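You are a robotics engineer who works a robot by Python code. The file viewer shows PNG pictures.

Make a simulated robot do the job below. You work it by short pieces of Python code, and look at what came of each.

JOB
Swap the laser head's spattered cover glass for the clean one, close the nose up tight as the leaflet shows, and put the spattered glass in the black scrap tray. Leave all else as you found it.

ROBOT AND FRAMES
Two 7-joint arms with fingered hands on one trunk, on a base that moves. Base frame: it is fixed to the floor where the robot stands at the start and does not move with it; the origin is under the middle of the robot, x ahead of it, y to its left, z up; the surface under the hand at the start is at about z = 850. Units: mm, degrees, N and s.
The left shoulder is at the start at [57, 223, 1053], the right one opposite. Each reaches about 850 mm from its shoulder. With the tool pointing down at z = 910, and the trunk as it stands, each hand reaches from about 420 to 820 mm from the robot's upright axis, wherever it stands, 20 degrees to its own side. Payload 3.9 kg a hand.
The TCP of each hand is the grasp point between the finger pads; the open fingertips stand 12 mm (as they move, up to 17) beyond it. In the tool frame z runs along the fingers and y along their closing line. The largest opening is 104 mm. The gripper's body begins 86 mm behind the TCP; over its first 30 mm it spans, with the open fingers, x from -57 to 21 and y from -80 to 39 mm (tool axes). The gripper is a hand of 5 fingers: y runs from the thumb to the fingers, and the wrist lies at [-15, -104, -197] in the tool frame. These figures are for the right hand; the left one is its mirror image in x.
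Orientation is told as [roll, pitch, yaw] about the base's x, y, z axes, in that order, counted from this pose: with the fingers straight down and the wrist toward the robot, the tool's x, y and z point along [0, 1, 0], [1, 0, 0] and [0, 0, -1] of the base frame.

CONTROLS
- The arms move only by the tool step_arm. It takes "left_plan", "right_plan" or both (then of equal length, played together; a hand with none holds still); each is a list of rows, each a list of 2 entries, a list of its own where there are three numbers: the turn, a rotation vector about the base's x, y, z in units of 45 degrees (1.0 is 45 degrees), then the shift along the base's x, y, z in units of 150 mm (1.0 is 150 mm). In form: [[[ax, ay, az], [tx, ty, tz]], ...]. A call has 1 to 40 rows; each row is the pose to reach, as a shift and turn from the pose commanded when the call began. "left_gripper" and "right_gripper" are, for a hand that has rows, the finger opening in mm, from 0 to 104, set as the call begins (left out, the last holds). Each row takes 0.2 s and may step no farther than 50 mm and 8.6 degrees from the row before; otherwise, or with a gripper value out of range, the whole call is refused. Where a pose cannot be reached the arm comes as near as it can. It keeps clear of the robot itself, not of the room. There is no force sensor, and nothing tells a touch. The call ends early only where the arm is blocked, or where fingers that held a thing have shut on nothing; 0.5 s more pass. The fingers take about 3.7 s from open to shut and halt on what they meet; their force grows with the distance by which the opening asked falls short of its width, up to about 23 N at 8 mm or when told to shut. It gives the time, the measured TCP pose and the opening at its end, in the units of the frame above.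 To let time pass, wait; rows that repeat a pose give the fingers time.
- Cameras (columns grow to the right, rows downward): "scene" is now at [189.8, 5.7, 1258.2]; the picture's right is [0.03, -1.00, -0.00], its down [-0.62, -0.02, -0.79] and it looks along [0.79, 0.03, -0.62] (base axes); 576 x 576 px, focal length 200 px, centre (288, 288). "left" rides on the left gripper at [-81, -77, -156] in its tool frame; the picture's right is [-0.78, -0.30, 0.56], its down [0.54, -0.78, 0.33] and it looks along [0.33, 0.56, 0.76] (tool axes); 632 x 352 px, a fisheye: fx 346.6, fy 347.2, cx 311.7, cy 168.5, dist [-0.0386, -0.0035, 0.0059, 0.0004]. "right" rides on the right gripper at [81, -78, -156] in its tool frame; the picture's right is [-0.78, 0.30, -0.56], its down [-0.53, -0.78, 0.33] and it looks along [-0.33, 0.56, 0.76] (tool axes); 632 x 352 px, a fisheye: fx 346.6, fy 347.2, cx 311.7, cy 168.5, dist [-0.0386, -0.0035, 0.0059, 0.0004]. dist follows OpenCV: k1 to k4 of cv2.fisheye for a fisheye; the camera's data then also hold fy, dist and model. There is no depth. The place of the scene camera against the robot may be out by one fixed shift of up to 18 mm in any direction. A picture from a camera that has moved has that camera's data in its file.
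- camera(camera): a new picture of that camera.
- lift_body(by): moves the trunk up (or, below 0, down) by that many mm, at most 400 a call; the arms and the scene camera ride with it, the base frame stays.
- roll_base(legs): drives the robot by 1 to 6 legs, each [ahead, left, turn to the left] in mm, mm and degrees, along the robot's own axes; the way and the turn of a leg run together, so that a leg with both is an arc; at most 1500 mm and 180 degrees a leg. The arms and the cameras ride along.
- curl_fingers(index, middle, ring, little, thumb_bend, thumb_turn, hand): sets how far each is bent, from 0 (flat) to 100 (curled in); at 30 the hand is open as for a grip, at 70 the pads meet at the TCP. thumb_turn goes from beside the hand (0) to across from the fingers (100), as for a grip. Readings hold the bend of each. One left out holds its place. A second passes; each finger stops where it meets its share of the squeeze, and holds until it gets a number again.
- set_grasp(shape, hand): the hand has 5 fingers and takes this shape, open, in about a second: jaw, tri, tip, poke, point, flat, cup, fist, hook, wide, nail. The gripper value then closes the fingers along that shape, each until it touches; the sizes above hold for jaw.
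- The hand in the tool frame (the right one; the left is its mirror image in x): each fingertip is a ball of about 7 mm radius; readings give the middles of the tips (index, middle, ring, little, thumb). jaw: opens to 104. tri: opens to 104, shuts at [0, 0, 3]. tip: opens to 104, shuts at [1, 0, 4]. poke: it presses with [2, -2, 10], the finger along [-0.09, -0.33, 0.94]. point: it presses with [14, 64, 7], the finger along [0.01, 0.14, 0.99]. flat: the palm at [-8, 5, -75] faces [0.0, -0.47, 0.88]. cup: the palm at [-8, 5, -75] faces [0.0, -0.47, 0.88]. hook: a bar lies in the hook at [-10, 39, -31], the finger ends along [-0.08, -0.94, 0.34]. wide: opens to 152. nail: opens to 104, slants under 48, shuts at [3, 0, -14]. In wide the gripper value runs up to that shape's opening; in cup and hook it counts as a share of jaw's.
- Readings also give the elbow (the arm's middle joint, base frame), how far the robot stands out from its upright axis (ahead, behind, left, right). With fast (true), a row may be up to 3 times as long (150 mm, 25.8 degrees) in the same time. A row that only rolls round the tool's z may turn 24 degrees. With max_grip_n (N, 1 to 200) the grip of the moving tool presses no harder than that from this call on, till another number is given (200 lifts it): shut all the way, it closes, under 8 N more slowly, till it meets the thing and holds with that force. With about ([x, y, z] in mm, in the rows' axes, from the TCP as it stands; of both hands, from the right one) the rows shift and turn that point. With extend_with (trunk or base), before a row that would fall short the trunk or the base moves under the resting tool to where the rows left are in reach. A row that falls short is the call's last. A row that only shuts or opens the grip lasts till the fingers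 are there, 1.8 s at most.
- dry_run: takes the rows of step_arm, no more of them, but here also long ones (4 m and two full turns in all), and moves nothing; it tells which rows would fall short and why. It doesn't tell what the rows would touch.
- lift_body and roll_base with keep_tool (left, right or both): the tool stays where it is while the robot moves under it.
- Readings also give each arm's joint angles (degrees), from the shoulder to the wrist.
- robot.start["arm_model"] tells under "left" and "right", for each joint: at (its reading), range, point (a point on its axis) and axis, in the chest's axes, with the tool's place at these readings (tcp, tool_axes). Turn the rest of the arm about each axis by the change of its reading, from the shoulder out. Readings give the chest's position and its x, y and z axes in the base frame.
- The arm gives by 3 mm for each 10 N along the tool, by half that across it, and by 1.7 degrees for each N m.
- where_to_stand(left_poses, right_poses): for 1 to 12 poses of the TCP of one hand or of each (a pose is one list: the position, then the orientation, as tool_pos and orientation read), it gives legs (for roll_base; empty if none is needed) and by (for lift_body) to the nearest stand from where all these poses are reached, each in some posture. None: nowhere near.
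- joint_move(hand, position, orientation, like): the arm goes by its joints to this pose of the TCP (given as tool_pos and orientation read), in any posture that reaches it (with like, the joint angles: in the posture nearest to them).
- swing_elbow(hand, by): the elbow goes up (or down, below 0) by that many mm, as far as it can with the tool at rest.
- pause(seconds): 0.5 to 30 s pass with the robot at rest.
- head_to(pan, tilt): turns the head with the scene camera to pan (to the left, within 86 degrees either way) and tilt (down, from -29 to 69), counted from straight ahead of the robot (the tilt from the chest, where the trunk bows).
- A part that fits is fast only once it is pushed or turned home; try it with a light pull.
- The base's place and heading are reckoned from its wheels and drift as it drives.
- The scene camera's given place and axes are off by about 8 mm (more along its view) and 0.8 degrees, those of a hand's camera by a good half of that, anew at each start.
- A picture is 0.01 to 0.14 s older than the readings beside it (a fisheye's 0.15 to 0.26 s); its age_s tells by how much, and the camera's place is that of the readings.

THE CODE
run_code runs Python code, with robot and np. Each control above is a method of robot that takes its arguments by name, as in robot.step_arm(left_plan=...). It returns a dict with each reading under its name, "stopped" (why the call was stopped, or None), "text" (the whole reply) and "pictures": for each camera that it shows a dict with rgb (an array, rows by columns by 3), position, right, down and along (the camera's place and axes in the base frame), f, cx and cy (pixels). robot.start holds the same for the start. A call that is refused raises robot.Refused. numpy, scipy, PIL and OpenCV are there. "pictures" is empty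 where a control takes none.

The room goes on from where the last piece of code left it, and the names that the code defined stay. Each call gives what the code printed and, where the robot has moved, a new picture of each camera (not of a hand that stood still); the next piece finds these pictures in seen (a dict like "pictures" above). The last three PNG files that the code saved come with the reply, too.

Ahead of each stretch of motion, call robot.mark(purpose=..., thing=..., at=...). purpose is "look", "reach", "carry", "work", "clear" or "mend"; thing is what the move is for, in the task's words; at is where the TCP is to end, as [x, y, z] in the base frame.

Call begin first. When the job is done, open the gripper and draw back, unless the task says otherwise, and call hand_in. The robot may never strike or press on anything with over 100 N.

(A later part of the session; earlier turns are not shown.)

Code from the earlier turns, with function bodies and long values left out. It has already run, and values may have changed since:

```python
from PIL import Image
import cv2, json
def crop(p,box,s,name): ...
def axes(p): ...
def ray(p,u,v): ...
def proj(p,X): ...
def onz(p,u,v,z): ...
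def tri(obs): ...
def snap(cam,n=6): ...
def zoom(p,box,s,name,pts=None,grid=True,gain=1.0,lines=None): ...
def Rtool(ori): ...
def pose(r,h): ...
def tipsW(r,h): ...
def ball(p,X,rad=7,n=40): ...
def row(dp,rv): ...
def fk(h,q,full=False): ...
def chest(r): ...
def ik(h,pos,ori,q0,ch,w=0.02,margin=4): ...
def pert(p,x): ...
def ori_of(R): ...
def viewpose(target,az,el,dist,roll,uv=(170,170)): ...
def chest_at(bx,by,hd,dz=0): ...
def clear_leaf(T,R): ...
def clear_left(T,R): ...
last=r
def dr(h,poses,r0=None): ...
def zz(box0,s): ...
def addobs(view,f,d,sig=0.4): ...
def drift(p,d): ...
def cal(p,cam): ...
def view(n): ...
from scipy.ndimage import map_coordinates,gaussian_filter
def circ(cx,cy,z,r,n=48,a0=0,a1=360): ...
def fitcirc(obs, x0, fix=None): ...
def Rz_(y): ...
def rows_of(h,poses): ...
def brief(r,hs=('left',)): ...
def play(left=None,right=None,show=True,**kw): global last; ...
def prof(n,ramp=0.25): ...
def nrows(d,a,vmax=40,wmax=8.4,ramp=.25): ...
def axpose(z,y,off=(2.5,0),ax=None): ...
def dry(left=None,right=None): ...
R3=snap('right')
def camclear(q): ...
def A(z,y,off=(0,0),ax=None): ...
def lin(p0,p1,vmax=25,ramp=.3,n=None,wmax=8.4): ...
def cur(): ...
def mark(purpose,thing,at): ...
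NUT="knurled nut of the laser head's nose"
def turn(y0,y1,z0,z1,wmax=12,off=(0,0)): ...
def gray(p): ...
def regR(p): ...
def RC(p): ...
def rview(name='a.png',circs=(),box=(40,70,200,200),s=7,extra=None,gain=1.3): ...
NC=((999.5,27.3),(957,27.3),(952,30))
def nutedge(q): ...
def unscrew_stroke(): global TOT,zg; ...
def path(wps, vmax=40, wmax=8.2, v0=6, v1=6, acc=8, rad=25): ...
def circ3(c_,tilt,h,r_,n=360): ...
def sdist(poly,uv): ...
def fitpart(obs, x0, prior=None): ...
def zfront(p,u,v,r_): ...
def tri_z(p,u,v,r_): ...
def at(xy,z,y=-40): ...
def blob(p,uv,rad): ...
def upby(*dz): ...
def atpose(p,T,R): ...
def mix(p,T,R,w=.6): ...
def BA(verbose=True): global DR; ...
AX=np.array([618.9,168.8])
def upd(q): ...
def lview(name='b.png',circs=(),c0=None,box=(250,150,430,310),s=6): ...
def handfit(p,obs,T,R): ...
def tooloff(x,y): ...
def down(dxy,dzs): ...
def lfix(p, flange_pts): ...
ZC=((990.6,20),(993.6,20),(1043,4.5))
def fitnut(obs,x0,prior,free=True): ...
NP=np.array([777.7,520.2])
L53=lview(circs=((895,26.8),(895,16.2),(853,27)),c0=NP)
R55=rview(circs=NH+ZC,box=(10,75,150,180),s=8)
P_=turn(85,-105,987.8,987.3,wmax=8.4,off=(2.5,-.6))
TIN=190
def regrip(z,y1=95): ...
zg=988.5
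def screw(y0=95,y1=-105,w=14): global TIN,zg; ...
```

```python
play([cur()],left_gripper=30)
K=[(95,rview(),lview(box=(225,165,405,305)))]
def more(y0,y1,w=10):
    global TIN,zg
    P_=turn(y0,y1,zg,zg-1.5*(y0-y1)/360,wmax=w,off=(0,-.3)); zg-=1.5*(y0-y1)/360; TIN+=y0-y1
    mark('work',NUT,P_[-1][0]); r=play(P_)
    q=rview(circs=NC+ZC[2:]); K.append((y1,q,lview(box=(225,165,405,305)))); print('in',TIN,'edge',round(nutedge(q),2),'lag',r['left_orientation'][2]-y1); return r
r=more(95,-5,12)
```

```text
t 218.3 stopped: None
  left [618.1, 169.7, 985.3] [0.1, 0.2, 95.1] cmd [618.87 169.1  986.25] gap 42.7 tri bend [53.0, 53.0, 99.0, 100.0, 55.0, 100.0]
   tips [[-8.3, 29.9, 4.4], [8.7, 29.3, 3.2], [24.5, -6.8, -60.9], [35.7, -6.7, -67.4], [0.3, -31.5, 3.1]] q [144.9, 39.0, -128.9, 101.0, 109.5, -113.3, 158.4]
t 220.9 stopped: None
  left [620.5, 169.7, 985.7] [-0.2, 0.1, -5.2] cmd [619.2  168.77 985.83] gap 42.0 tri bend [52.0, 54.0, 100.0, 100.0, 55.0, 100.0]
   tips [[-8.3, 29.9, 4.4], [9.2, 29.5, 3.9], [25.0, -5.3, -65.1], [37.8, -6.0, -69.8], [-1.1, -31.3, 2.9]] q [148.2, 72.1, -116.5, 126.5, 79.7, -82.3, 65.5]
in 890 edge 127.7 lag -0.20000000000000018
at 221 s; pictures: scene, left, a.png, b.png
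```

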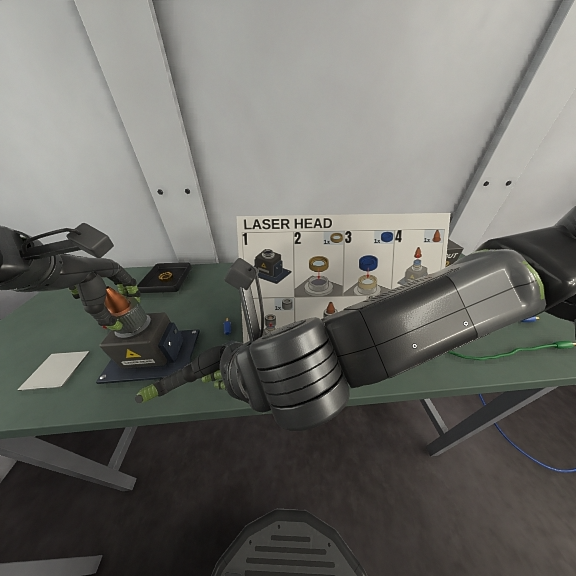

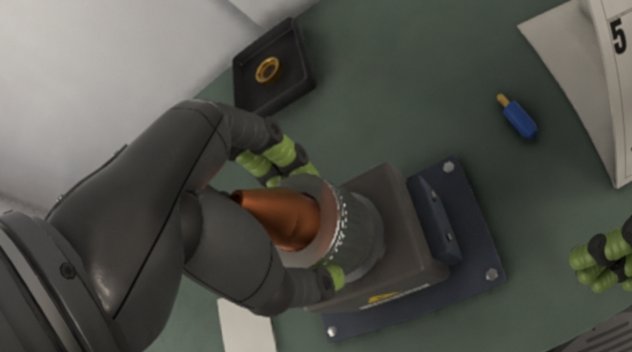

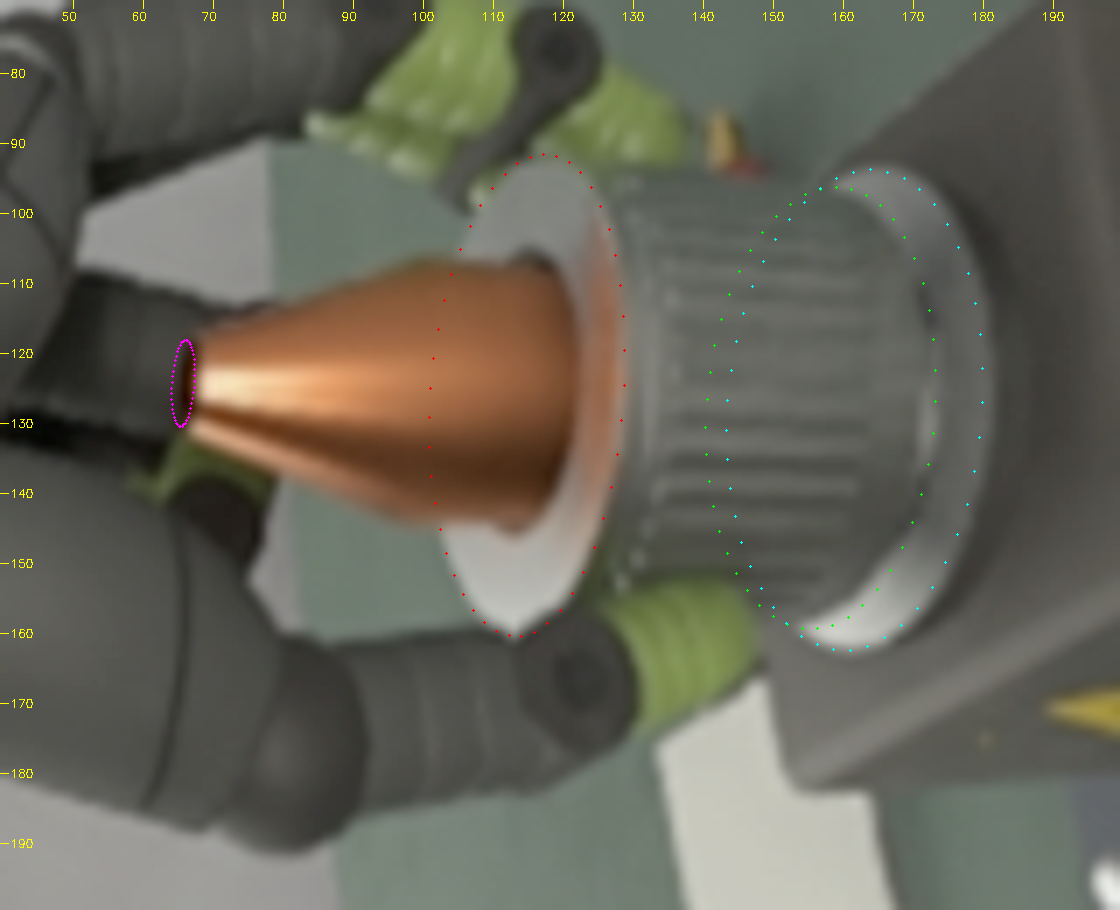

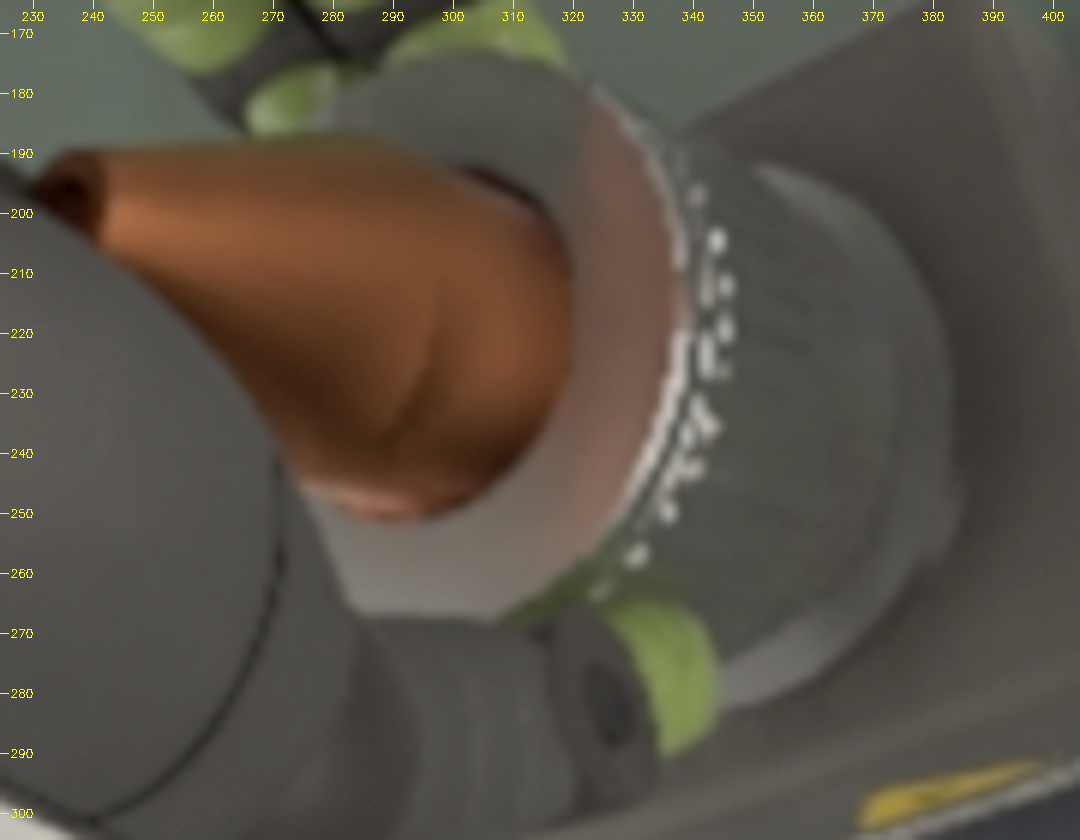

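```python
def knurl(q,a0=-35,a1=35):
    az=np.degrees(np.arctan2(*(q['position'][:2]-AX)[::-1])); th=np.radians(az+np.linspace(a0,a1,141)); g_=gray(q)
    pr=np.mean([map_coordinates(g_,proj(q,np.c_[AX[0]+27*np.cos(th),AX[1]+27*np.sin(th),np.full(141,z)])[:,::-1].T,order=3) for z in np.arange(967,974)],0)
    pr=(pr-gaussian_filter(pr,12))*np.hanning(141); N=np.arange(28,50); sp=np.array([np.sum(pr*np.exp(-1j*n*(th-np.radians(az)))) for n in N])
    return N[np.argmax(abs(sp))],round(-np.degrees(np.angle(sp[N==36][0]))/36,1),round(abs(sp).max())
r=more(-5,-50,9)
for y,q,_ in K: print(y,knurl(q))
print('start',knurl(upd(RC(R3))))
```

```text
t 222.5 stopped: None
  left [618.2, 169.1, 985.0] [-0.1, 0.0, -50.2] cmd [619.09 168.57 985.65] gap 41.9 tri bend [52.0, 53.0, 100.0, 100.0, 55.0, 100.0]
   tips [[-8.3, 29.9, 4.4], [9.2, 29.5, 3.9], [24.7, -4.7, -65.2], [37.2, -6.6, -70.9], [0.8, -30.8, 3.0]] q [145.6, 79.2, -115.3, 116.3, 102.9, -67.4, 5.7]
in 935 edge 127.73 lag -0.20000000000000284
95 (np.int64(35), np.float64(0.9), 166)
-5 (np.int64(35), np.float64(1.2), 202)
-50 (np.int64(35), np.float64(2.0), 210)
start (np.int64(34), np.float64(1.3), 202)
at 223 s; pictures: scene, left, a.png, b.png
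```

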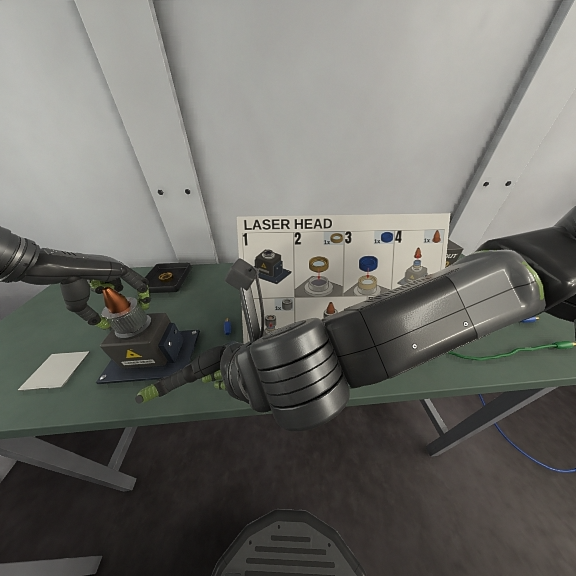

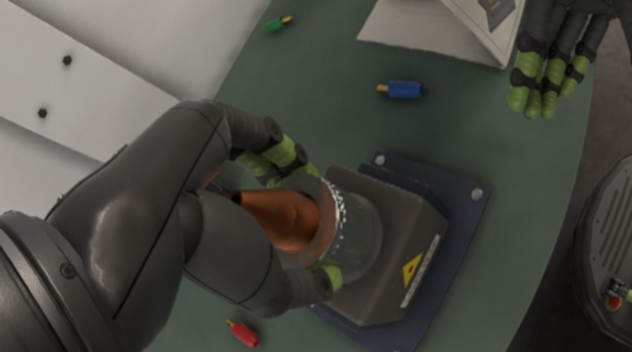

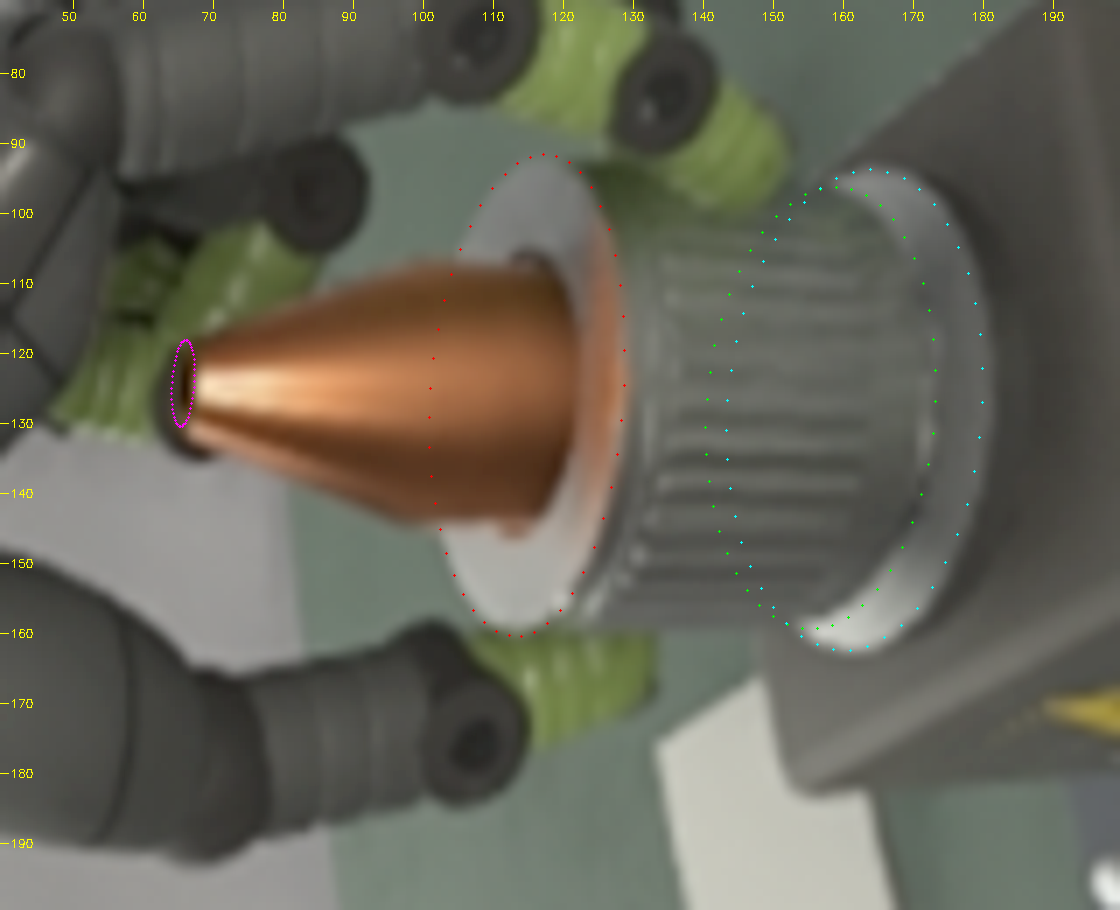

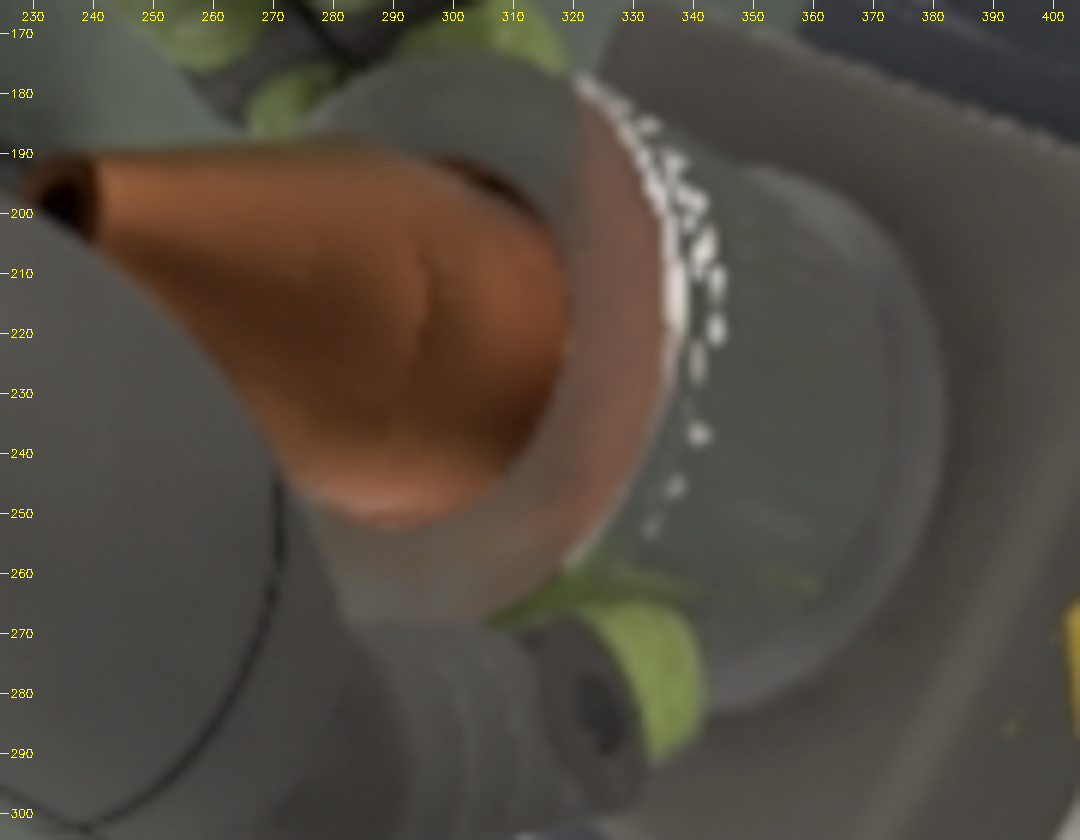

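```python
def unwrap(q,z0,z1,c0=None,a=60,ref=None,rad=27.2):
    c0=AX if c0 is None else c0
    az=np.degrees(np.arctan2(*(q['position'][:2]-c0[:2])[::-1])) if ref is None else ref
    th=np.radians(az+np.arange(-a,a,.1)); rows_=[]
    for z in np.arange(z1,z0,-.33):
        uv=proj(q,np.c_[c0[0]+rad*np.cos(th),c0[1]+rad*np.sin(th),np.full(len(th),z)]); rows_.append(uv)
    M=np.array(rows_,np.float32); im=cv2.remap(q['rgb'],M[...,0],M[...,1],cv2.INTER_CUBIC).astype(float)
    m=np.median(im); return np.clip((im-m)*3.2+120,0,255).astype(np.uint8)
ims=[unwrap(R55,1036,1076),unwrap(upd(RC(R3)),960,1000)]+[unwrap(q,960,1000) for _,q,_ in K]+[unwrap(q,960,1000,ref=y+226.5) for y,_,q in K]+[unwrap(L53,855,895,c0=NP+[.4,.5])]
im=np.ascontiguousarray(np.vstack(ims))
for k in range(0,1200,100): cv2.line(im,(k,0),(k,10),(255,255,0),1)
Image.fromarray(im).save('a.png')
```

```text
at 223 s; pictures: a.png
```

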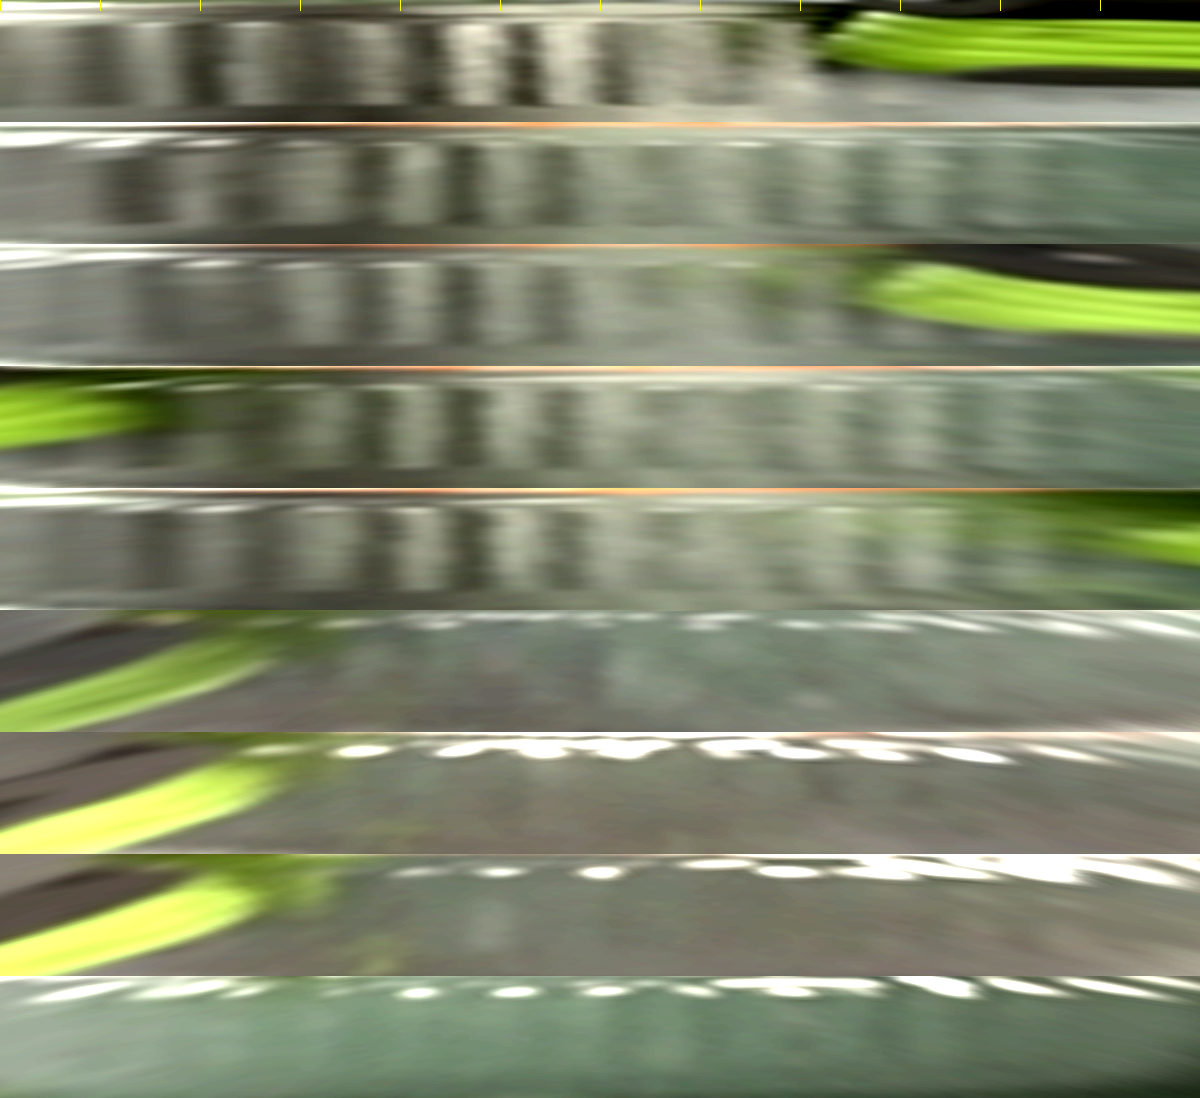

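```python
r=more(-50,-81.5,8)
def kn_show(n=4):
    ims=[unwrap(q,960,1000) for _,q,_ in K[-n:]]+[unwrap(q,960,1000,ref=y+226.5) for y,_,q in K[-n:]]
    im=np.ascontiguousarray(np.vstack(ims))
    for k in range(0,1200,90): cv2.line(im,(k,0),(k,10),(255,255,0),1)
    Image.fromarray(im).save('c.png')
kn_show()
```

```text
t 224.6 stopped: None
  left [618.3, 169.0, 985.4] [-0.3, -0.3, -81.5] cmd [618.94 168.5  985.51] gap 40.9 tri bend [52.0, 53.0, 100.0, 100.0, 55.0, 100.0]
   tips [[-8.3, 29.9, 4.4], [9.2, 29.5, 3.9], [24.7, -4.7, -65.2], [37.2, -6.6, -70.9], [0.3, -30.7, 2.8]] q [137.6, 75.0, -110.8, 103.7, 124.5, -72.9, -35.7]
in 966.5 edge 127.56 lag 0.0
at 225 s; pictures: scene, left, a.png, b.png, c.png
```

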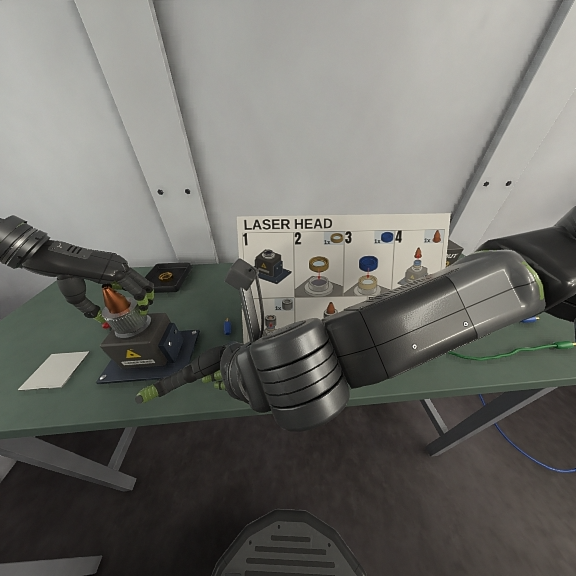

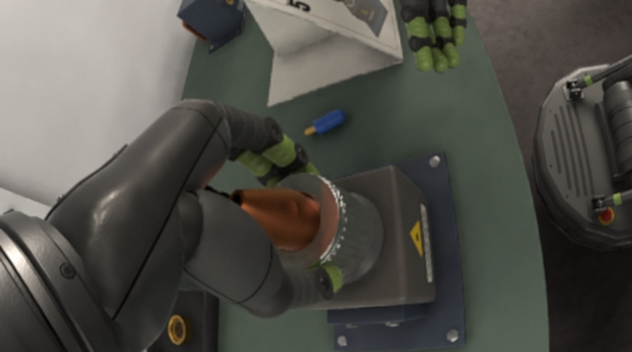

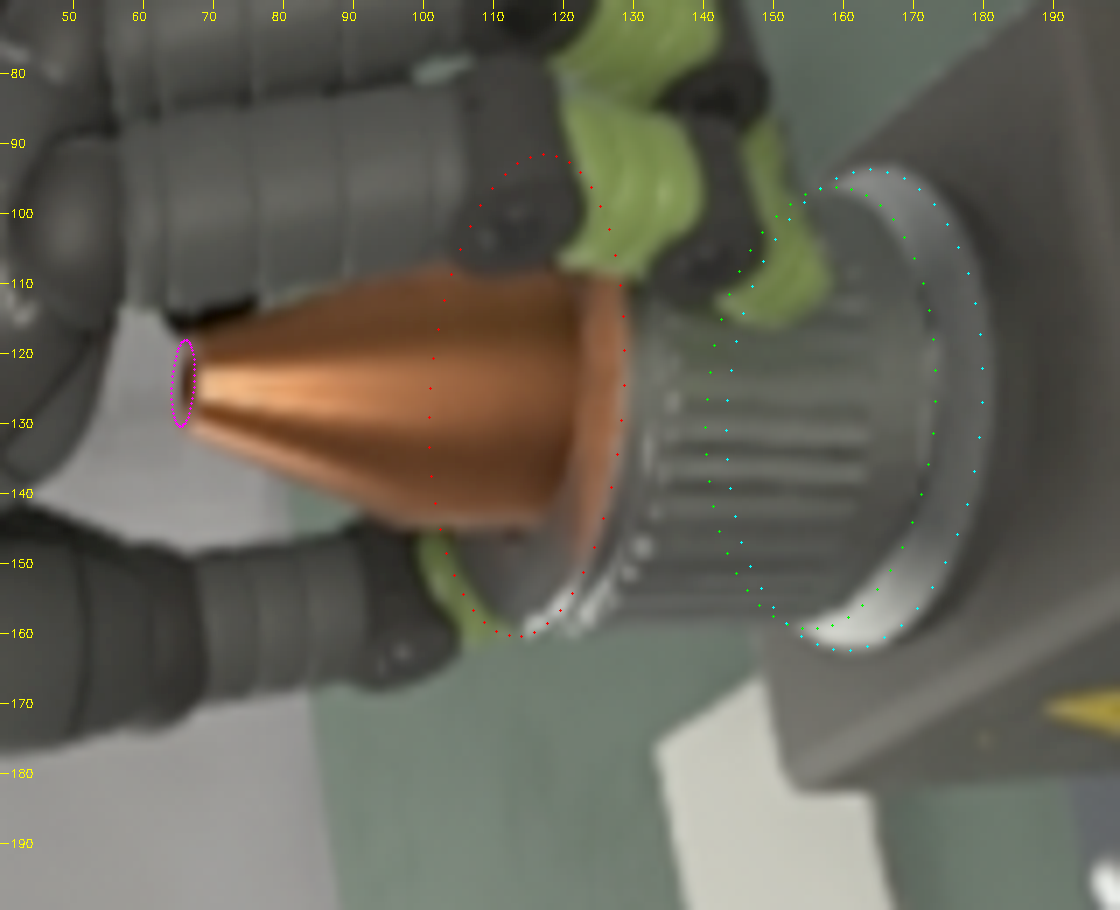

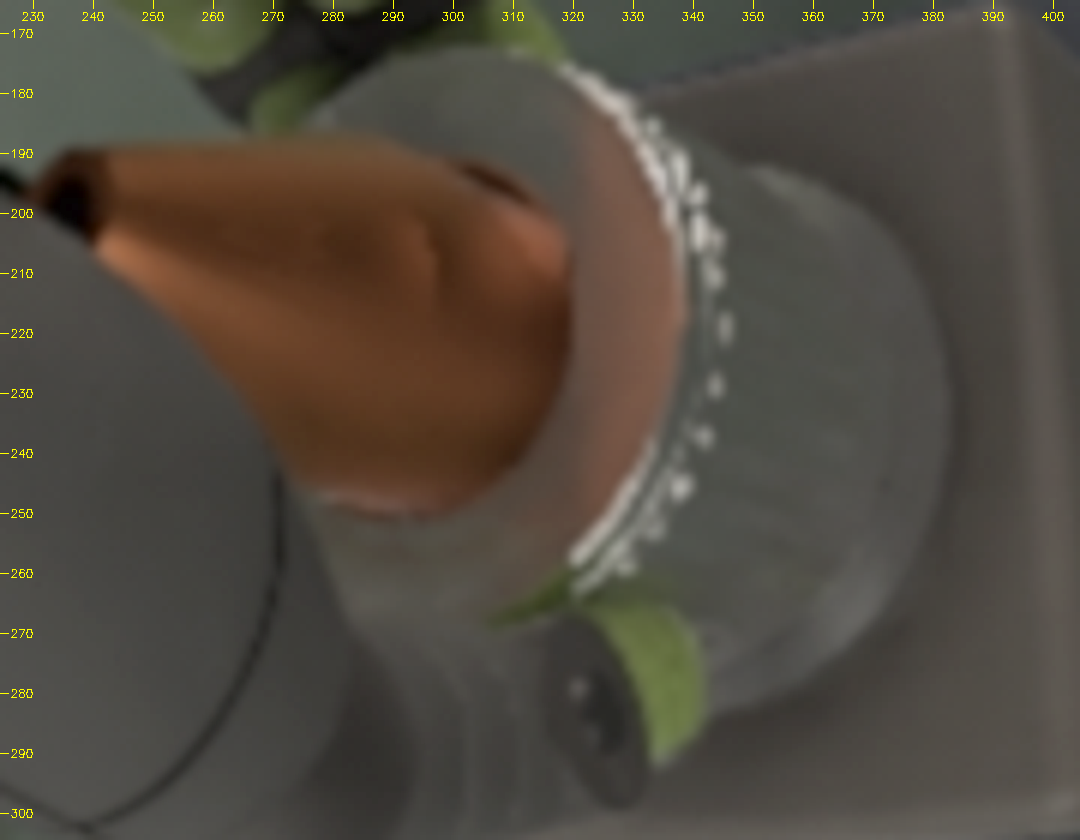

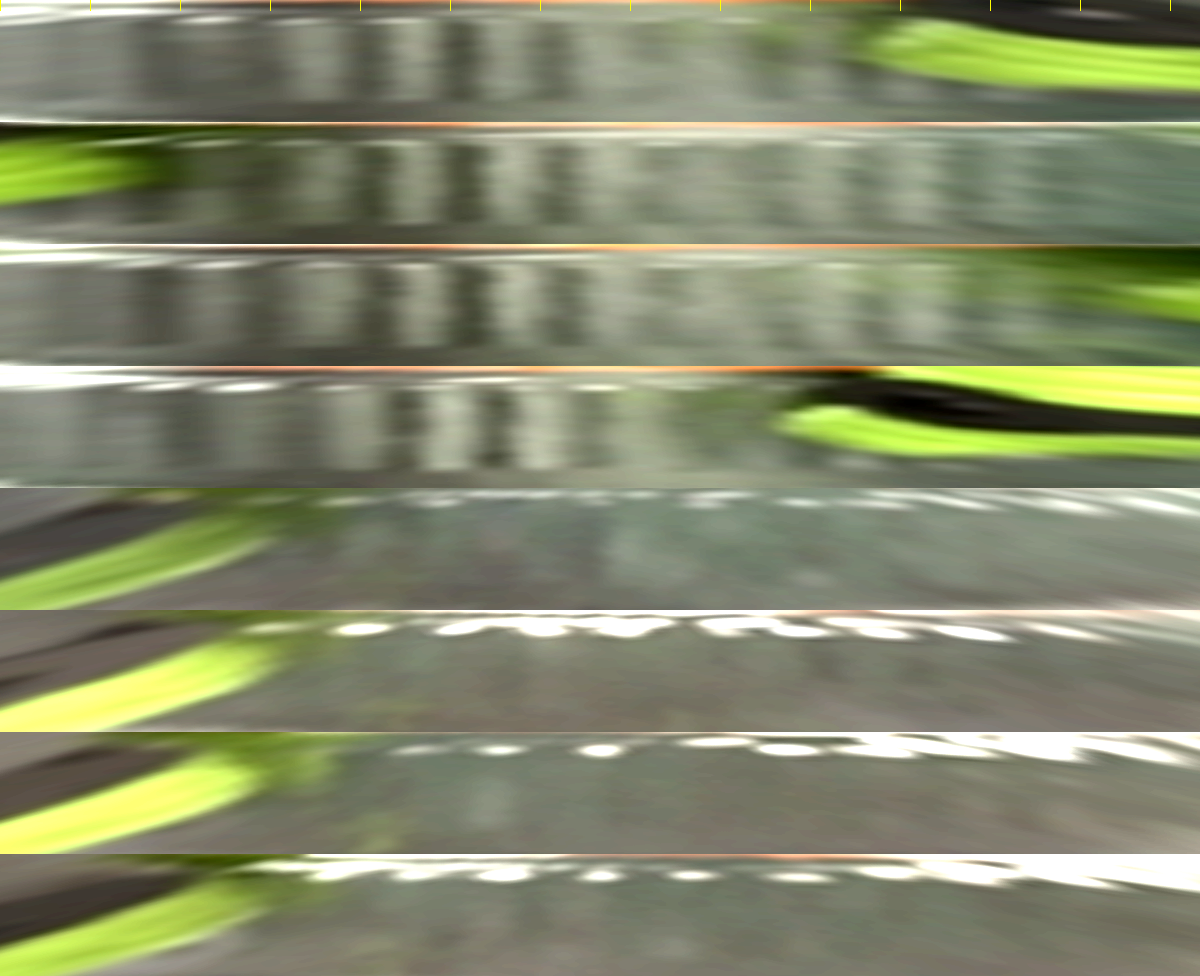

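```python
R61=regrip(zg,75)
play([cur()],left_gripper=30)
K.append((75,rview(),lview(box=(225,165,405,305))))
r=more(75,-19.5,11); kn_show(2)
```

```text
turned in 966.5 edge 127.78
t 230.7 stopped: None
  left [620.1, 168.7, 985.0] [0.0, 0.1, 75.1] cmd [618.98 169.09 985.51] gap 42.8 tri bend [53.0, 53.0, 99.0, 100.0, 54.0, 100.0]
   tips [[-9.2, 28.7, 4.0], [9.9, 29.3, 4.0], [25.2, -8.0, -61.6], [35.6, -8.3, -66.7], [-0.1, -31.2, 3.4]] q [145.2, 43.5, -124.5, 109.0, 99.0, -111.5, 143.9]
t 233.2 stopped: None
  left [618.7, 167.5, 986.3] [-0.2, 0.0, -19.3] cmd [619.18 168.7  985.12] gap 41.8 tri bend [53.0, 53.0, 100.0, 100.0, 55.0, 100.0]
   tips [[-9.2, 28.7, 4.0], [8.5, 28.4, 3.5], [26.2, -3.8, -65.0], [37.2, -6.0, -71.0], [-2.1, -31.1, 3.8]] q [147.4, 76.1, -115.3, 124.8, 84.1, -75.9, 47.9]
in 1061.0 edge 128.66 lag 0.1999999999999993
at 233 s; pictures: scene, left, a.png, b.png, c.png
```

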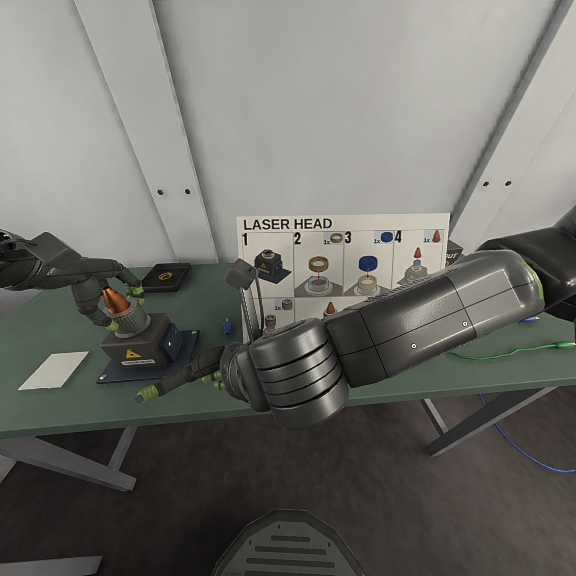

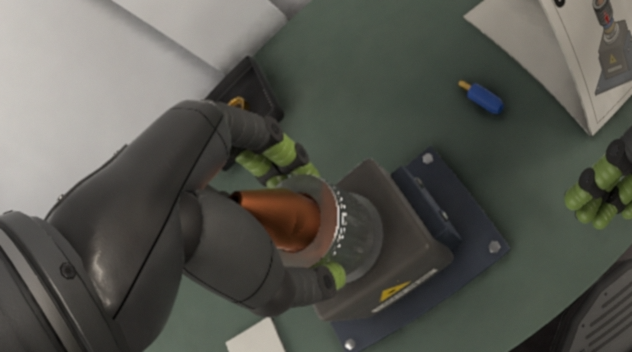

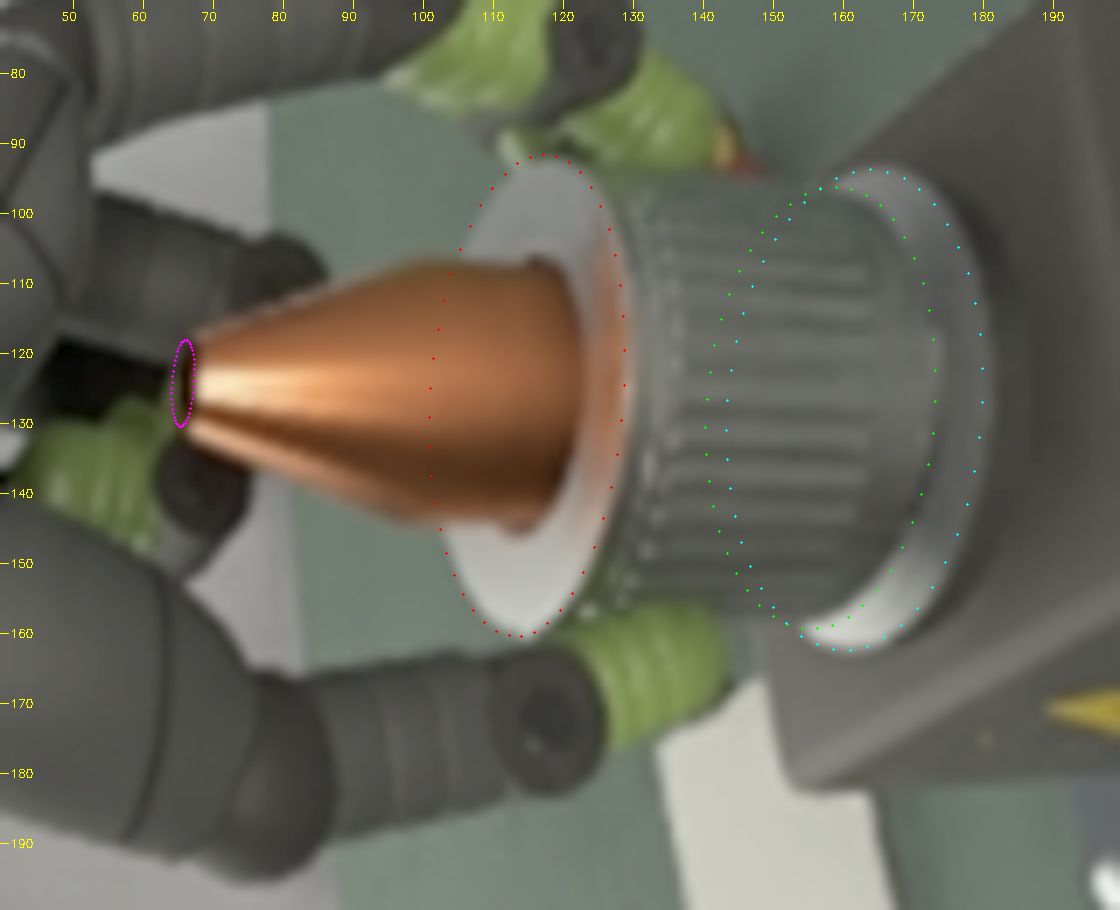

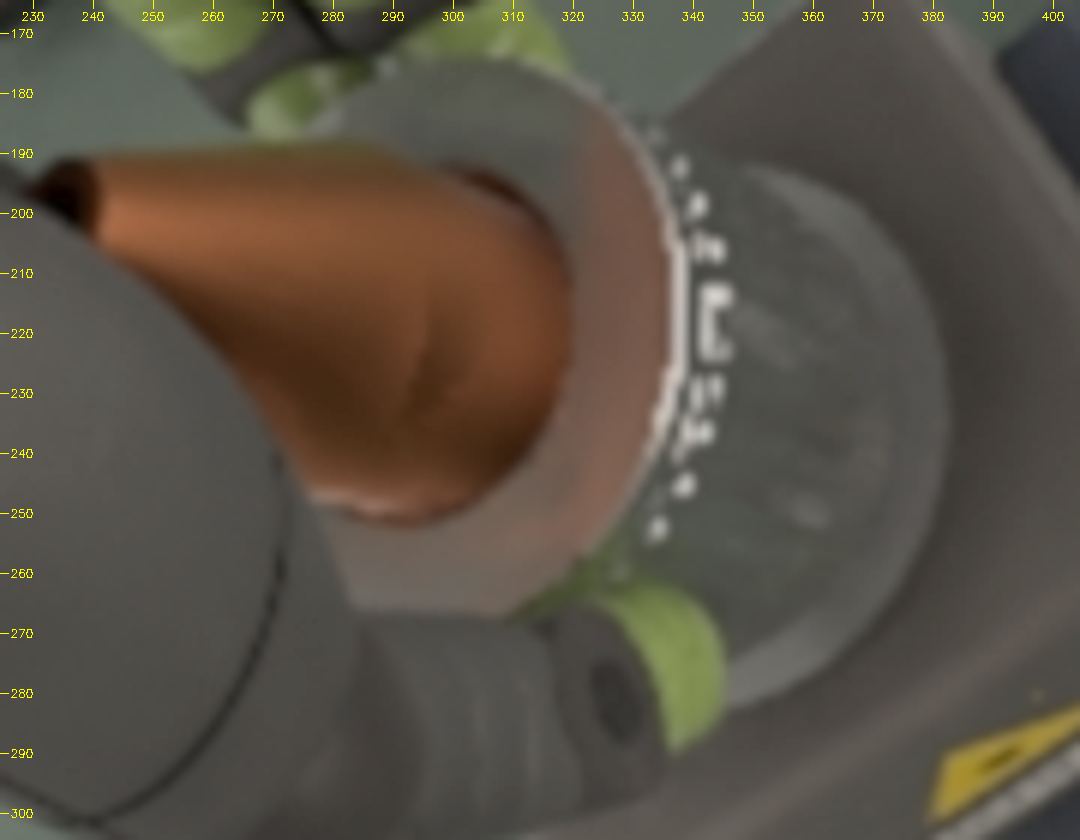

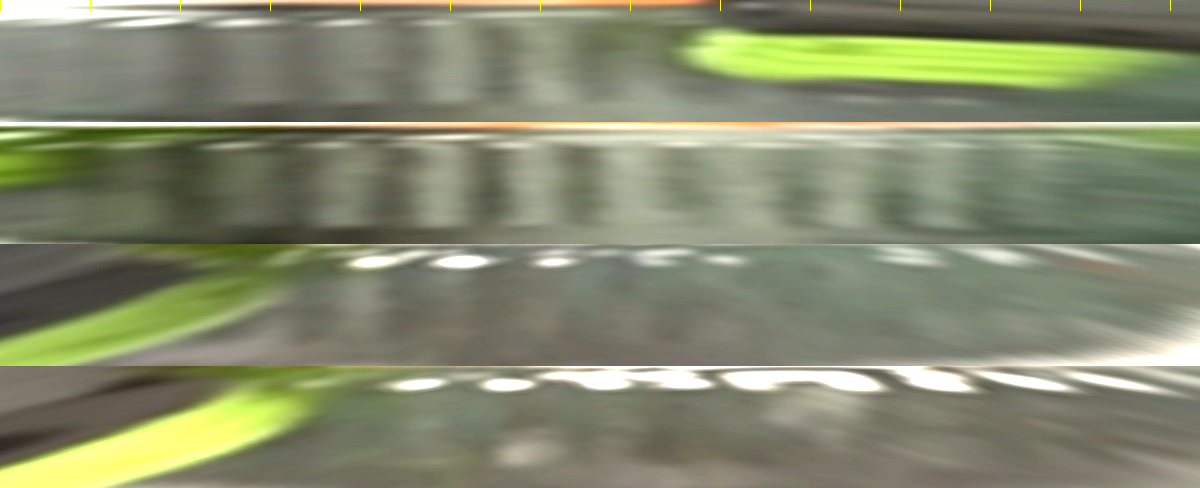

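```python
r=more(-19.5,-42,6); kn_show(3)
```

```text
t 234.6 stopped: None
  left [619.1, 167.6, 986.0] [0.0, -0.2, -41.4] cmd [619.12 168.6  985.03] gap 41.8 tri bend [53.0, 53.0, 100.0, 100.0, 55.0, 99.0]
   tips [[-7.4, 29.0, 4.0], [9.5, 29.3, 3.8], [26.2, -3.8, -65.0], [37.2, -6.0, -71.0], [-2.4, -30.8, 2.5]] q [144.0, 79.3, -112.6, 119.2, 96.3, -69.1, 17.7]
in 1083.5 edge 128.48 lag 0.6000000000000014
at 235 s; pictures: scene, left, a.png, b.png, c.png
```

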